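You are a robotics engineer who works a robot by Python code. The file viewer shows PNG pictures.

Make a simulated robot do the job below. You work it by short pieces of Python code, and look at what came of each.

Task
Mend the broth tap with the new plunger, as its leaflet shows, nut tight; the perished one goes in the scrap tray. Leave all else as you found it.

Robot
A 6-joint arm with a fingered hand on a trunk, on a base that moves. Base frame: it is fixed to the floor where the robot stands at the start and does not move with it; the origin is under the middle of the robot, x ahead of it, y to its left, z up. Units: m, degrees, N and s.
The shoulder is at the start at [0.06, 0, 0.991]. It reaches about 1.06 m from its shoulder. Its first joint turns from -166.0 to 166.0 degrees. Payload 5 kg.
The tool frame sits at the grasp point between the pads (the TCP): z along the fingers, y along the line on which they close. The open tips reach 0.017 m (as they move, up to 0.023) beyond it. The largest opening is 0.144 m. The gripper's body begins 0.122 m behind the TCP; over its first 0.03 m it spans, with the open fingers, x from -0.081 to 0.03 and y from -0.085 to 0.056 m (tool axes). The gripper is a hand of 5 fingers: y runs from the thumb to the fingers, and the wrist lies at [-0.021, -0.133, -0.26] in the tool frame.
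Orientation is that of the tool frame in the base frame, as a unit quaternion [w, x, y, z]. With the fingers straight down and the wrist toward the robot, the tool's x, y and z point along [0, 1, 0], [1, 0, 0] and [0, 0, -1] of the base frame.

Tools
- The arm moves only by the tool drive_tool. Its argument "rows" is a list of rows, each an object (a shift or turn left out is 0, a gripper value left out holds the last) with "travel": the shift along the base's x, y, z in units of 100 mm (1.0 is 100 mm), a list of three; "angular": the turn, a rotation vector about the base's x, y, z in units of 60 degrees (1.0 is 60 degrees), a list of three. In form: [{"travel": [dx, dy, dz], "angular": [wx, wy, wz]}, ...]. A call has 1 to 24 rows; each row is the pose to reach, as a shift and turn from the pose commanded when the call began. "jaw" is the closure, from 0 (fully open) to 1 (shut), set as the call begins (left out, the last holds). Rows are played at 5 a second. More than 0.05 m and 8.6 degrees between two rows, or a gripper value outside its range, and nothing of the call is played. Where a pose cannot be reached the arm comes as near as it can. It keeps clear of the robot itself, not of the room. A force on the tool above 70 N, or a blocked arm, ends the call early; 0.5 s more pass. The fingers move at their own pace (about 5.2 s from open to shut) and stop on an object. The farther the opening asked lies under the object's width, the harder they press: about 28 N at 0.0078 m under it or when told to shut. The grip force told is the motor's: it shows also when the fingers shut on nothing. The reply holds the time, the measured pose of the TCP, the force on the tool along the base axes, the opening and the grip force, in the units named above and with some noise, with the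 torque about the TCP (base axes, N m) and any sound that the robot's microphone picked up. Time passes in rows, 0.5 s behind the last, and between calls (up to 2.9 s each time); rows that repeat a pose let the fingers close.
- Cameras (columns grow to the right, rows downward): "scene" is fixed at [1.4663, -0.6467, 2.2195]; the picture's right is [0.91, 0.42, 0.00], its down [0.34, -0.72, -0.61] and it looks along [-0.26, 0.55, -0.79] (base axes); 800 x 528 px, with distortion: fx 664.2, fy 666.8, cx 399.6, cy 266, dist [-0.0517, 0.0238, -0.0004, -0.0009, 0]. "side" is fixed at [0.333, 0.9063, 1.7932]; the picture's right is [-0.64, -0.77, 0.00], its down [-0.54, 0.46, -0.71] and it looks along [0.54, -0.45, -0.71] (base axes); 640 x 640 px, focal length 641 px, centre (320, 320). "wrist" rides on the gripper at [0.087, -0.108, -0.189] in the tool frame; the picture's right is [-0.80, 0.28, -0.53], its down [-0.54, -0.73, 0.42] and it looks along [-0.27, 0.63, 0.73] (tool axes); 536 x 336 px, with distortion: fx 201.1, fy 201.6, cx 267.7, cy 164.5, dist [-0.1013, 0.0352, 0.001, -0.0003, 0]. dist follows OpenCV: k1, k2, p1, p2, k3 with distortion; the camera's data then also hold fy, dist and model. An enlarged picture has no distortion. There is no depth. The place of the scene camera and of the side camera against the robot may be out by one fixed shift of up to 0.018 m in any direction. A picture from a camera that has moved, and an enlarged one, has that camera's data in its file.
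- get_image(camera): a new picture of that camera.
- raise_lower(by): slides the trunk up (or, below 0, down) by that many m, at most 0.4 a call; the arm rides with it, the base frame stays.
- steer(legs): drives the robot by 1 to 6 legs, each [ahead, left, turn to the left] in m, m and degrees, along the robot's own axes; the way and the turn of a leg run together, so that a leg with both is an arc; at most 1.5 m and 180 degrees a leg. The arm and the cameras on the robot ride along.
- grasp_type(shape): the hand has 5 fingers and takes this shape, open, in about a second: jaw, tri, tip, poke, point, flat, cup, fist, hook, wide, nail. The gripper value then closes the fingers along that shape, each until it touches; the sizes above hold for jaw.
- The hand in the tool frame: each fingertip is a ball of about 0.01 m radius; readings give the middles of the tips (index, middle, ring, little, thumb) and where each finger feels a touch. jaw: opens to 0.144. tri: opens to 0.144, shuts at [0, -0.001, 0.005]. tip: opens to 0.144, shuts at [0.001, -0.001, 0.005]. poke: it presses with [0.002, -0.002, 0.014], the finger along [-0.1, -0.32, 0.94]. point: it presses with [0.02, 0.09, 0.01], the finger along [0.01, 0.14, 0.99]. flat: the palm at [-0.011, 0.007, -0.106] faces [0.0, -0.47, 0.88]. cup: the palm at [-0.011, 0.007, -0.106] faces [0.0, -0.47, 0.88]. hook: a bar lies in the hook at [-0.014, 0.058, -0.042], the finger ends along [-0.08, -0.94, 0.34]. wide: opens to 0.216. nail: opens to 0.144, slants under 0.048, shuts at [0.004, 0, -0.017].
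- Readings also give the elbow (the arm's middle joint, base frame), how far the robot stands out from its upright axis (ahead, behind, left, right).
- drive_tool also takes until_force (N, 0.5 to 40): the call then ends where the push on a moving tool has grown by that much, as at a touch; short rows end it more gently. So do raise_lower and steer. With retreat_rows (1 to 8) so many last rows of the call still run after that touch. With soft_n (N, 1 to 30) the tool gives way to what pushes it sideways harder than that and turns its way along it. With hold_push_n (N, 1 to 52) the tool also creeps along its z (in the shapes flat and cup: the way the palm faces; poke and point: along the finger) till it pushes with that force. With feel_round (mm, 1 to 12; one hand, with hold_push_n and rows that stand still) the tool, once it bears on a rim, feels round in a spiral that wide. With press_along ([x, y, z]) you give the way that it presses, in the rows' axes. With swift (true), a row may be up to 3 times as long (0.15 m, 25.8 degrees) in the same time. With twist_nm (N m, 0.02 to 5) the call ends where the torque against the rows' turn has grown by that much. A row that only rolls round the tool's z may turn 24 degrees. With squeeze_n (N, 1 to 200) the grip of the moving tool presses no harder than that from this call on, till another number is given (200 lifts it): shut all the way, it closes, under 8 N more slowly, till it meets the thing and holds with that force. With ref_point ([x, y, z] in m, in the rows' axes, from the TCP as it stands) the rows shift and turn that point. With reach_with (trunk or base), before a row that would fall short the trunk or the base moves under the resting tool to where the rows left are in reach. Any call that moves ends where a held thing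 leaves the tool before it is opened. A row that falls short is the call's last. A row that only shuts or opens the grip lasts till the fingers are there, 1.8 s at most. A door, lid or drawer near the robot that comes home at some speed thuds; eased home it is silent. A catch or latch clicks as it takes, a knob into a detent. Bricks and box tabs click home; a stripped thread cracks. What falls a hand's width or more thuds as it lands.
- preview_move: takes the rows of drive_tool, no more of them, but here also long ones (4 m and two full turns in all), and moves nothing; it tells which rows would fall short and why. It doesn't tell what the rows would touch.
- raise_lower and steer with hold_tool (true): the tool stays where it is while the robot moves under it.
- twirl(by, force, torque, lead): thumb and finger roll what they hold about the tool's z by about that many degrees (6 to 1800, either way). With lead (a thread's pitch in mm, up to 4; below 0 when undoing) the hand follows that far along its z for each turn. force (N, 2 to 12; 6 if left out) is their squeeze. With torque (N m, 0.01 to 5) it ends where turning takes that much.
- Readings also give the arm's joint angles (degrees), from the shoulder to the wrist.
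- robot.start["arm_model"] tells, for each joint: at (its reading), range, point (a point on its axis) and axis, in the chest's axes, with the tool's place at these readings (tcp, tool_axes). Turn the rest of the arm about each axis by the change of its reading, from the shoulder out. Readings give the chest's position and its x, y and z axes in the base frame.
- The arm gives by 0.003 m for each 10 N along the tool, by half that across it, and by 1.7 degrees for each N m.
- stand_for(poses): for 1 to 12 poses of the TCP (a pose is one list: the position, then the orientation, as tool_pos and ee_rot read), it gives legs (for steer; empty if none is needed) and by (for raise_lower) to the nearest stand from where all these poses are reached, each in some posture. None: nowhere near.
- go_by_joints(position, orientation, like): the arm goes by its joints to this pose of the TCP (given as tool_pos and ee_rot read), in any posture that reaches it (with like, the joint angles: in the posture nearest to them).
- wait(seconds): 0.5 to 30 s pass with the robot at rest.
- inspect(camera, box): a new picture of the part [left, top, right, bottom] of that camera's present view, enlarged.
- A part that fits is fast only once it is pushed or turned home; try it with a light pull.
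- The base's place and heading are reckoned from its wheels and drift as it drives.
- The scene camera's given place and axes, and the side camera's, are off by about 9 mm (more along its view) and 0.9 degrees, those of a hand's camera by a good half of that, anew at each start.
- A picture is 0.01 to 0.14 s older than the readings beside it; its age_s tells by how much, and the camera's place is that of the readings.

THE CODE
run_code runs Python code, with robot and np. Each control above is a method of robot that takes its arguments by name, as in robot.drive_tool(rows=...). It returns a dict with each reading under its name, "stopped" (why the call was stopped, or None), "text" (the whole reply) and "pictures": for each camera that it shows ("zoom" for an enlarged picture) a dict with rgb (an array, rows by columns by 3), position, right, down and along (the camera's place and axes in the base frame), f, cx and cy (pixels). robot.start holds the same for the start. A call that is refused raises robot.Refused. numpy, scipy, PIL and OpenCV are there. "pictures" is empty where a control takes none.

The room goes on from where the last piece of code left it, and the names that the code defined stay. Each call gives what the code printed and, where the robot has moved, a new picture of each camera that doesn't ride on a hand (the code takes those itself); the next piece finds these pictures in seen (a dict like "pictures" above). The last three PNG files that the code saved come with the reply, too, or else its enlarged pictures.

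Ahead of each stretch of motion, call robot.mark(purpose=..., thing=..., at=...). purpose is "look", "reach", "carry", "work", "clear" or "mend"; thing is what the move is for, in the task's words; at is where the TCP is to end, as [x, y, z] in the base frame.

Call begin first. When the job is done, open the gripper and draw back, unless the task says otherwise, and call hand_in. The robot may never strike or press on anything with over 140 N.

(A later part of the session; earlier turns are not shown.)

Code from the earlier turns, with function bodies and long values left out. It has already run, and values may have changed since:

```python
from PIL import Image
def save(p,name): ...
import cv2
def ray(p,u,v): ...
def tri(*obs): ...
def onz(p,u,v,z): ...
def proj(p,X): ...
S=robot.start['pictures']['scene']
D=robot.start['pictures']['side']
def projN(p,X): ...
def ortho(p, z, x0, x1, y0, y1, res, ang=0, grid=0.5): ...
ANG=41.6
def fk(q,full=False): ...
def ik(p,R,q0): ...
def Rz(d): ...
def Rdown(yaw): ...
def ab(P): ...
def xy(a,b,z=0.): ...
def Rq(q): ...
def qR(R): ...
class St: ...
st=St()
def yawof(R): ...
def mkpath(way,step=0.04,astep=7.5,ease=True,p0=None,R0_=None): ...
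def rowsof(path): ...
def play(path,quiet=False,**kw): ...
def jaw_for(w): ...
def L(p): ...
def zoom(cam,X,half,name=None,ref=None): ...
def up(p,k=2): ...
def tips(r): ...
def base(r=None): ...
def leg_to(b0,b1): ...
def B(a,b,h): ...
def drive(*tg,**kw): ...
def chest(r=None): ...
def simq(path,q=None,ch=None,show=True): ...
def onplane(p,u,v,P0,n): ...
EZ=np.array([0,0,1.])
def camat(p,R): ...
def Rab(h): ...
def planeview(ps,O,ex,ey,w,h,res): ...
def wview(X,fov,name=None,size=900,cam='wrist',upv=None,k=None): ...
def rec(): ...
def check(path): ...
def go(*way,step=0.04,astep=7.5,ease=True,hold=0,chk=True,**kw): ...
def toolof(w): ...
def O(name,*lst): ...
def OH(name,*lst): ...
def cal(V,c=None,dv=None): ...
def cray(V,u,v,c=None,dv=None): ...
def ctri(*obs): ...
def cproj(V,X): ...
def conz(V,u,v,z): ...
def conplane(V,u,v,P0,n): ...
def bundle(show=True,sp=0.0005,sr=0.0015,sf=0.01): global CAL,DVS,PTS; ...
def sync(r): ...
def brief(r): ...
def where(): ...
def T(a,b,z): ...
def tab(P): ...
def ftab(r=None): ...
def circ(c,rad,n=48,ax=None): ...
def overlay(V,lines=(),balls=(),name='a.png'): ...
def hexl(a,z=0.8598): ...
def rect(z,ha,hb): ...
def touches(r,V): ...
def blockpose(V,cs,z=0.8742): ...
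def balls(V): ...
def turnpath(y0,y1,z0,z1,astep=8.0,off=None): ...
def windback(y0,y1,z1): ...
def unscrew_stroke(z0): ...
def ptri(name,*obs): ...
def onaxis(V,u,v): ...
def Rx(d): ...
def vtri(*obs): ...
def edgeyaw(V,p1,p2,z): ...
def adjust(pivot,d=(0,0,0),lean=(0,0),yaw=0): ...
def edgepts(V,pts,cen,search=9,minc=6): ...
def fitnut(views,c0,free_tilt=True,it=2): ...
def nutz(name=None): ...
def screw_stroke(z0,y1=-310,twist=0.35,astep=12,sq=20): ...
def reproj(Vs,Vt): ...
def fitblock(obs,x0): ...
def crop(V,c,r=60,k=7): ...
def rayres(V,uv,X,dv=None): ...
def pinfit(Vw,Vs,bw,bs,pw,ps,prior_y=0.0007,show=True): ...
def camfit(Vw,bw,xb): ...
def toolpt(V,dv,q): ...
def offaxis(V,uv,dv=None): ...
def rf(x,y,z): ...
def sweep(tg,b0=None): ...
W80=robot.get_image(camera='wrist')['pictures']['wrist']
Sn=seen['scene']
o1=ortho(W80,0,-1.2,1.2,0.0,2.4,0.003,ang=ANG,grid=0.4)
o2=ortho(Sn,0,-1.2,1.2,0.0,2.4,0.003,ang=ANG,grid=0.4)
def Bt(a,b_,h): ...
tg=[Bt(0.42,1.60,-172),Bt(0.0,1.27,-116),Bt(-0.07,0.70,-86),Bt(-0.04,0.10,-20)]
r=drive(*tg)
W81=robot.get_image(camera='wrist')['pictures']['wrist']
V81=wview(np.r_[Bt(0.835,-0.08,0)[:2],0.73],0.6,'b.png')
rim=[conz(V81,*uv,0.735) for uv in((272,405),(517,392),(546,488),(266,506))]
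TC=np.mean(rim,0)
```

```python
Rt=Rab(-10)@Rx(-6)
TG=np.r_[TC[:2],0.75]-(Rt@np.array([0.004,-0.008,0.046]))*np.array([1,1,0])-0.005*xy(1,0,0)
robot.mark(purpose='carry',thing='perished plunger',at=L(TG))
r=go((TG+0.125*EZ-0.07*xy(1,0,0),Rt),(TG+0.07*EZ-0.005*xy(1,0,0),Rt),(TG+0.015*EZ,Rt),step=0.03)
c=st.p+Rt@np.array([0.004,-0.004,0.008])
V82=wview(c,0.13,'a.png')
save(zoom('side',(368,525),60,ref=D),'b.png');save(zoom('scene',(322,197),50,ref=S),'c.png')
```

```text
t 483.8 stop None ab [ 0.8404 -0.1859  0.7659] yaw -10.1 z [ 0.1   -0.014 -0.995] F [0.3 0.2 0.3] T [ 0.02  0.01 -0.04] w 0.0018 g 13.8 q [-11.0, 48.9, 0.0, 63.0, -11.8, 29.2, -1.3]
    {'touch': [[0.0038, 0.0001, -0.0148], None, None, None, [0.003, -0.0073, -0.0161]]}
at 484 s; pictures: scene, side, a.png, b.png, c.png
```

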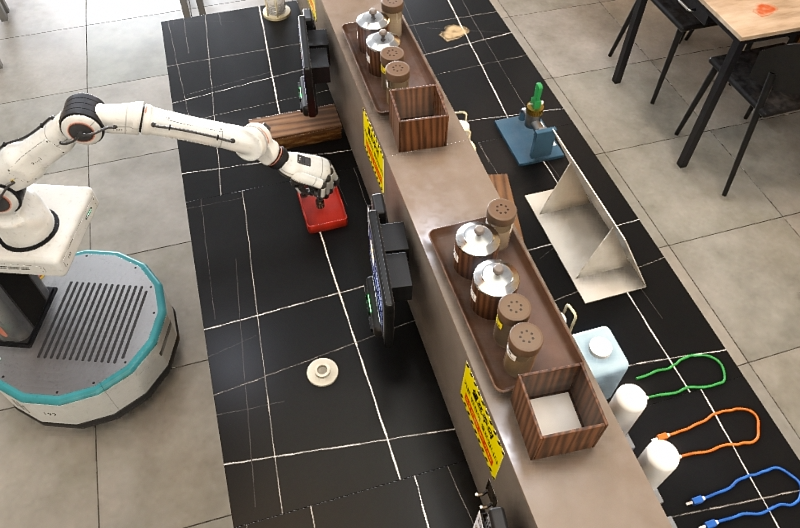

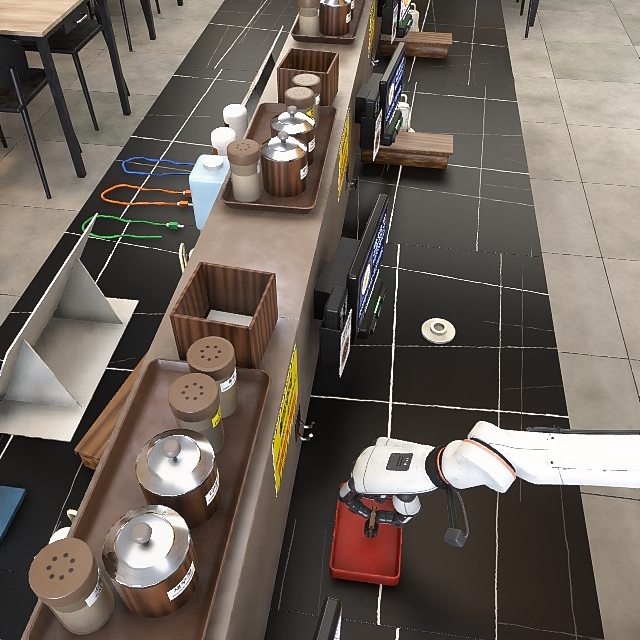

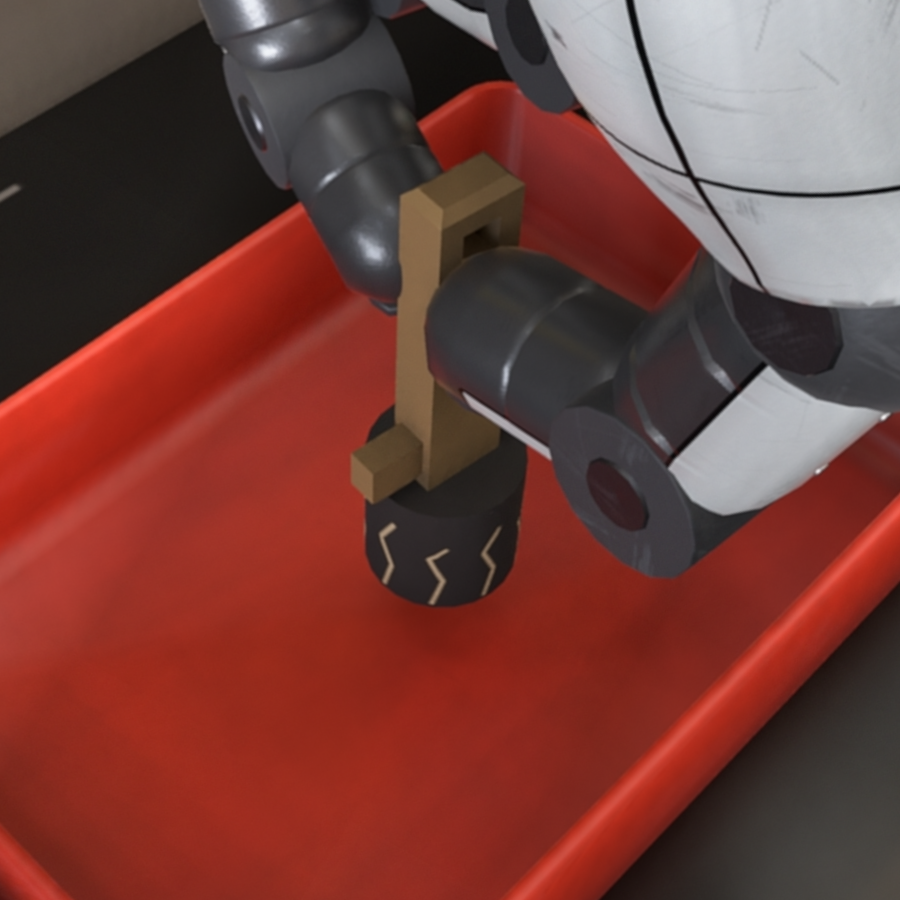

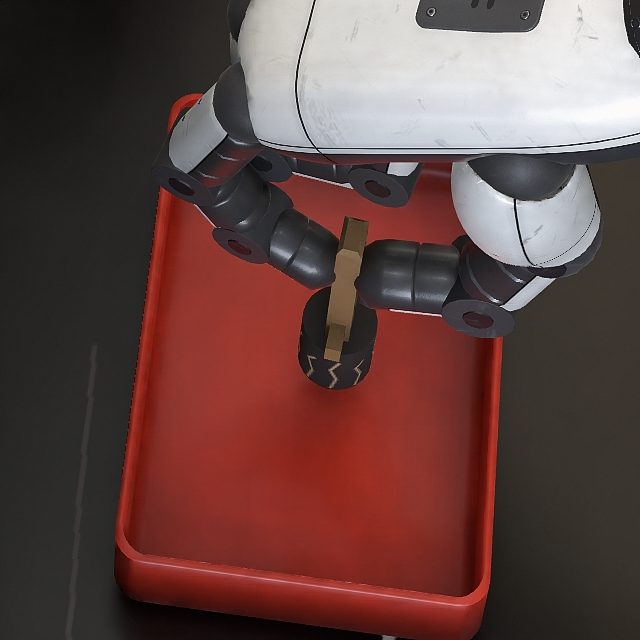

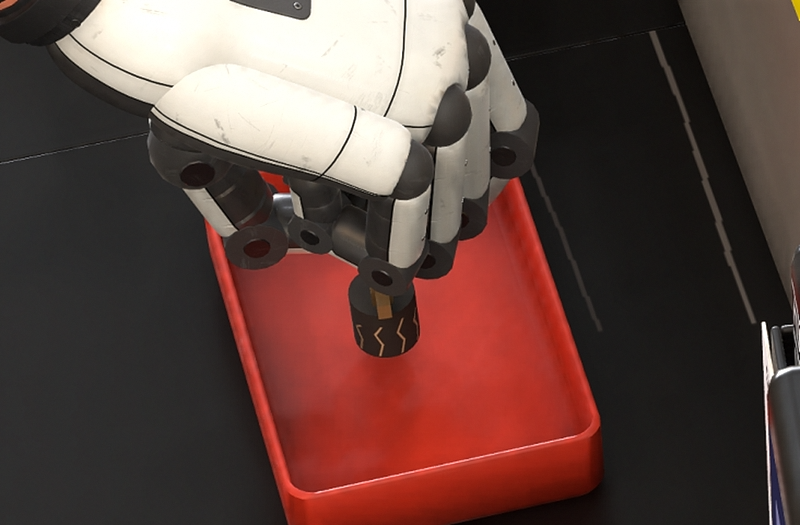

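```python
r=go((TG-0.008*EZ,Rt),step=0.004,ease=False,until_force=2.0)
assert r['stopped']
st.p[:2]=TG[:2];st.R=Rt.copy()
robot.mark(purpose='clear',thing='perished plunger',at=L(xy(0.52,-0.2,0.93)))
r=go((st.p,None),hold=1,jaw=jaw_for(0.04),chk=False)
V83=wview(c-0.015*EZ,0.13,'a.png')
save(zoom('side',(368,525),60,ref=D),'b.png')
```

```text
t 485.4 stop stopped in row 6: the force on the tool changed by as much as was asked; the commanded pose now lies on the row's line, as far along as the tool got ab [ 0.8418 -0.1868  0.751 ] yaw -10.1 z [ 0.1   -0.014 -0.995] F [0.3 0.1 0.4] T [ 0.01 -0.02  0.02] w 0.002 g 13.8 q [-11.0, 50.1, 0.0, 63.1, -11.6, 27.8, -0.7]
    {'touch': [[0.0042, 0.001, -0.0143], None, None, None, [0.0027, -0.0068, -0.0143]], 'stopped in row 6': "the force on the tool changed by as much as was asked; the commanded pose now lies on the row's line, as far along as the tool got"}
t 487.4 stop None ab [ 0.8411 -0.1856  0.7499] yaw -10.1 z [ 0.1   -0.014 -0.995] F [-0.  -0.8 -0.3] T [-0.    0.04 -0.02] w 0.0389 g 0.1 q [-11.1, 50.1, 0.0, 63.2, -11.7, 27.7, -0.6]
    {'mean force': [0.24, -0.01, 0.0]}
at 487 s; pictures: scene, side, a.png, b.png
```

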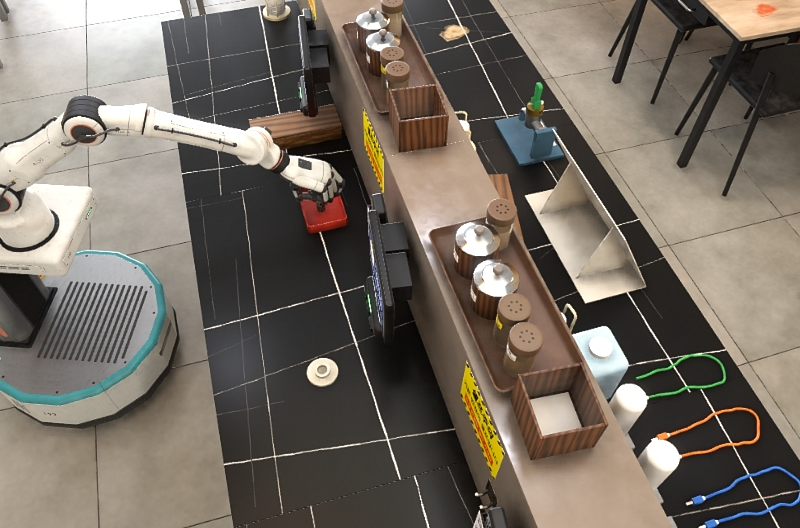

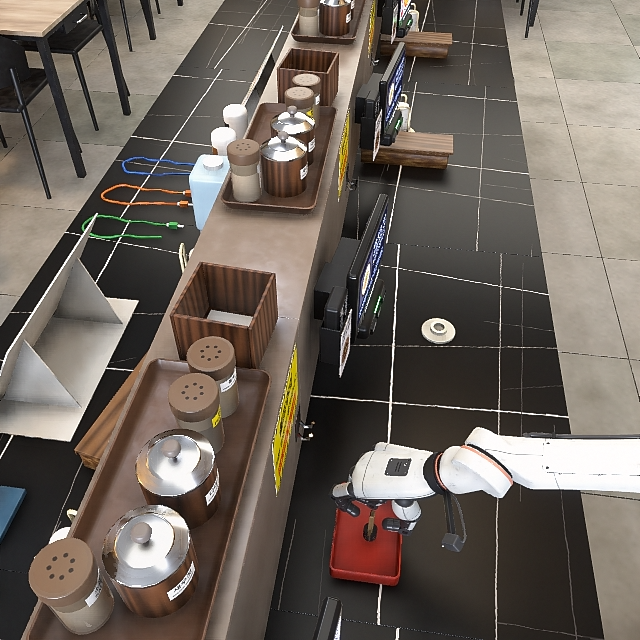

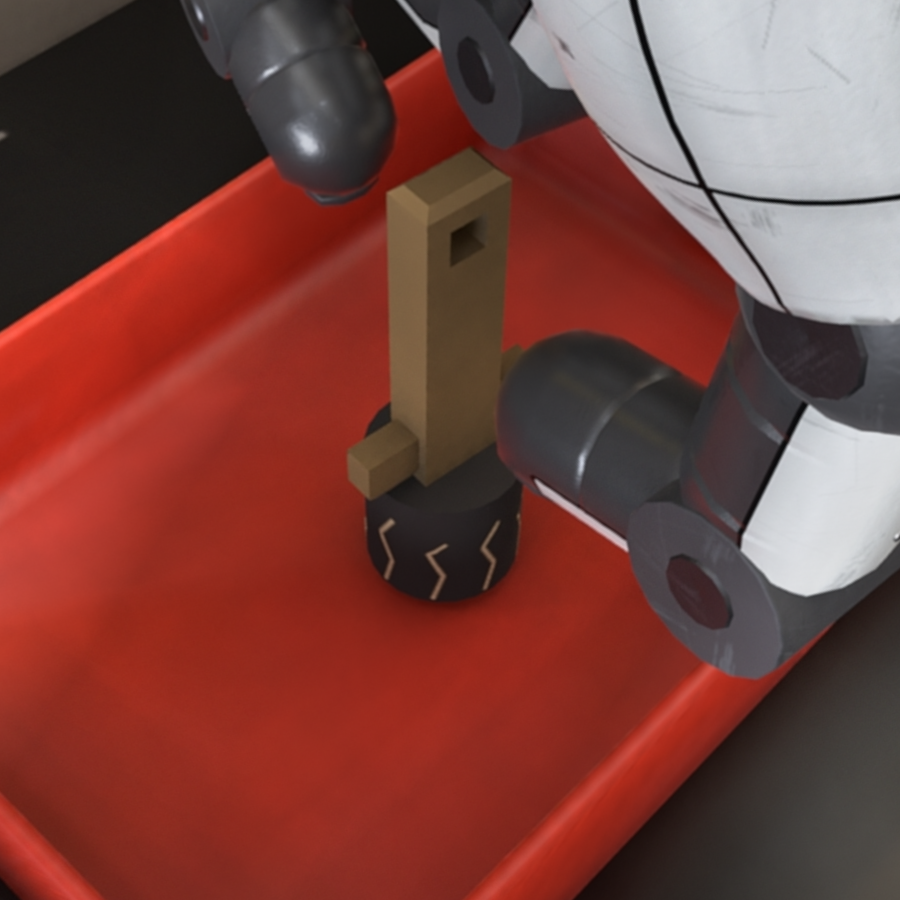

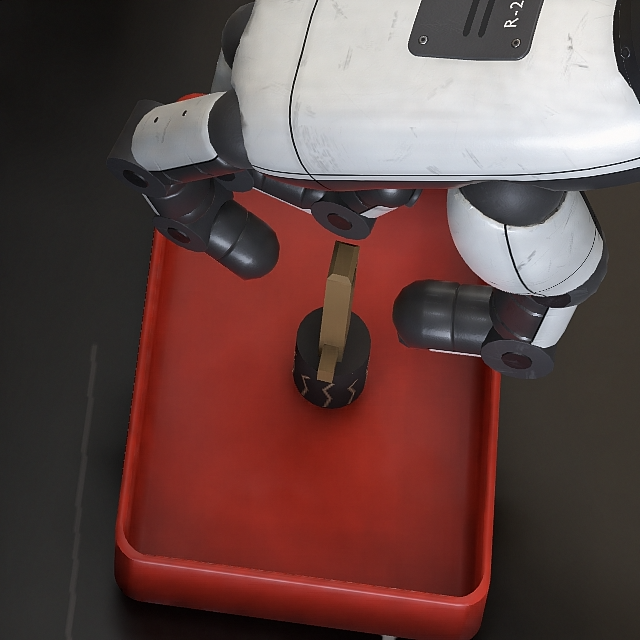

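```python
p=st.p.copy()
r=go((p+0.065*EZ,None),(p+0.12*EZ-0.06*xy(1,0,0),None),(xy(0.52,-0.2,0.93),Rab(-14)),step=0.03,jaw=0.0)
print(r['text'])
Sn=robot.get_image(camera='scene')['pictures']['scene'];Dn=robot.get_image(camera='side')['pictures']['side']
S0=robot.start['pictures']['scene'];D0=robot.start['pictures']['side']
def dif(a,b_):
    a=cv2.GaussianBlur(np.asarray(a['rgb']).astype(np.float32),(0,0),1);b_=cv2.GaussianBlur(np.asarray(b_['rgb']).astype(np.float32),(0,0),1)
    return np.clip(np.abs(a-b_)*4,0,255).astype(np.uint8)
d1=dif(S0,Sn);d2=dif(D0,Dn)
Image.fromarray(np.hstack([np.vstack([d1,np.zeros((112,800,3),np.uint8)]),d2])).save('a.png')
save(zoom('scene',(535,115),67,ref=S),'b.png');save(zoom('scene',(322,200),55,ref=S),'c.png')
```

```text
t 490.9 stop None ab [ 0.5203 -0.1985  0.9309] yaw -14.0 z [ 0.002  0.001 -1.   ] F [ 0.2 -0.6 -0.8] T [0.   0.04 0.03] w 0.1365 g 0.1 q [-4.5, -6.7, 0.0, 114.9, -10.5, 40.1, -9.9]
t: 490.9
tool_pos: [0.519, 0.197, 0.9323]
ee_rot: [0.0, 0.518, 0.855, 0.001]
contact_force: [0.5, -0.3, -0.8]
torque: [-0.02, 0.03, 0.03]
width: 0.1365
grip_force: 0.1
shape: nail
fingertips: [[-0.0002, 0.081, 0.0034], [-0.0117, -0.0055, -0.0672], [-0.0349, -0.0098, -0.079], [-0.0515, -0.0113, -0.0878], [-0.0006, -0.0836, 0.0029]]
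joint angles: [-4.5, -6.7, 0.0, 114.9, -10.5, 40.1, -9.9]
elbow: [0.0538, -0.0726, 1.2829]
joints allow a turn about the tool's z of: [140.0, -110.0]
trunk travel left (down, up): [-0.337, 0.253]
robot x, y, heading: [0.0022, -0.0957, 23.2]
stands out: [0.684, 0.319, 0.319, 0.319]
chest position: [0.0032, -0.0948, 0.9286]
chest axes: [[0.9183, 0.3959, -0.0007], [-0.3959, 0.9183, -0.0005], [0.0004, 0.0007, 1.0]]
at 493 s; pictures: scene, side, a.png, b.png, c.png
```

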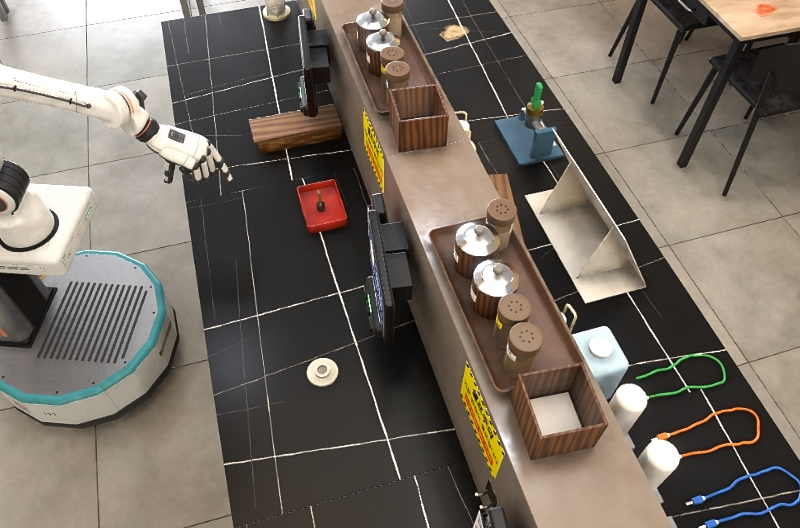

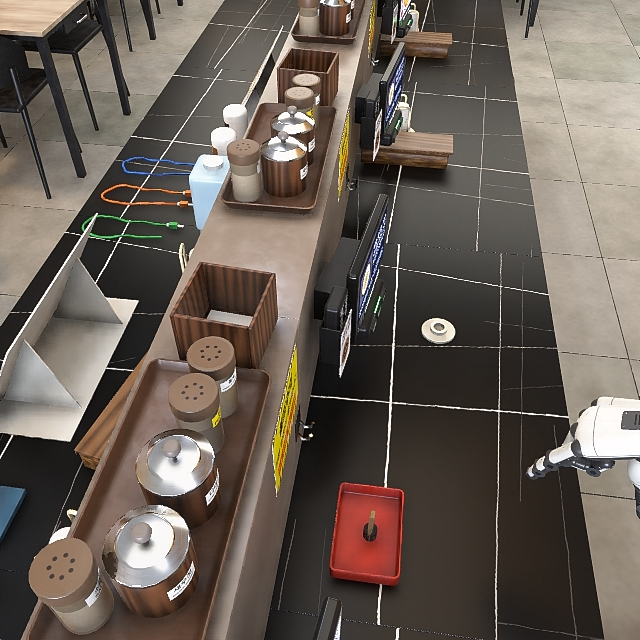

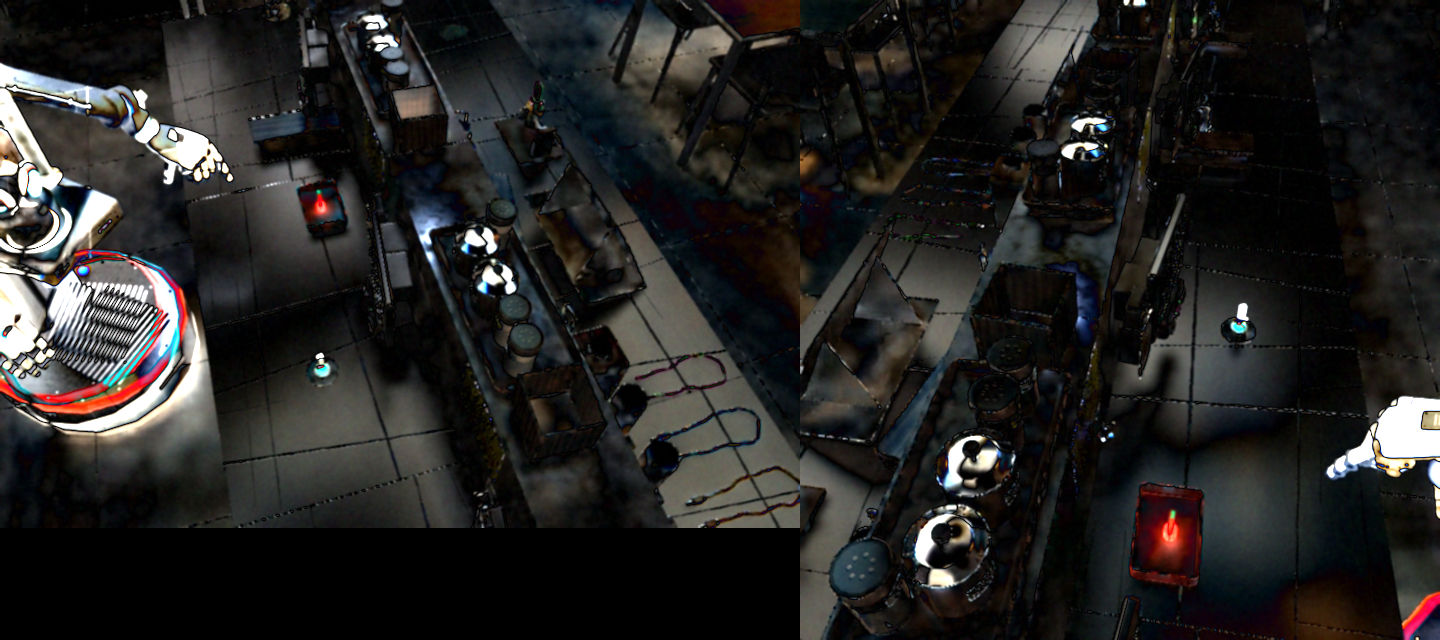

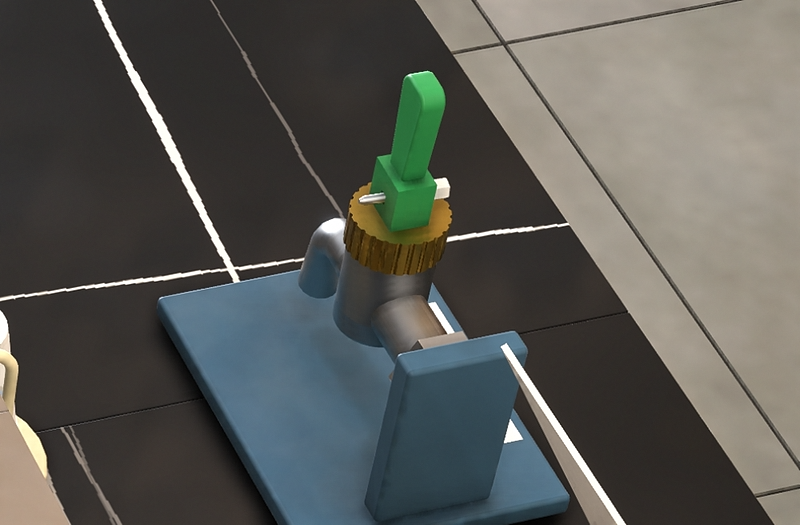

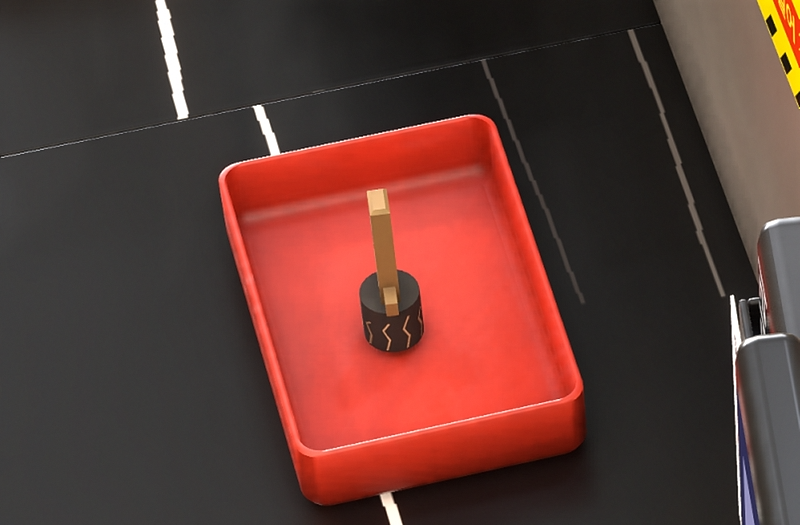

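Request:
hand_in()

```text
Handed in.
```

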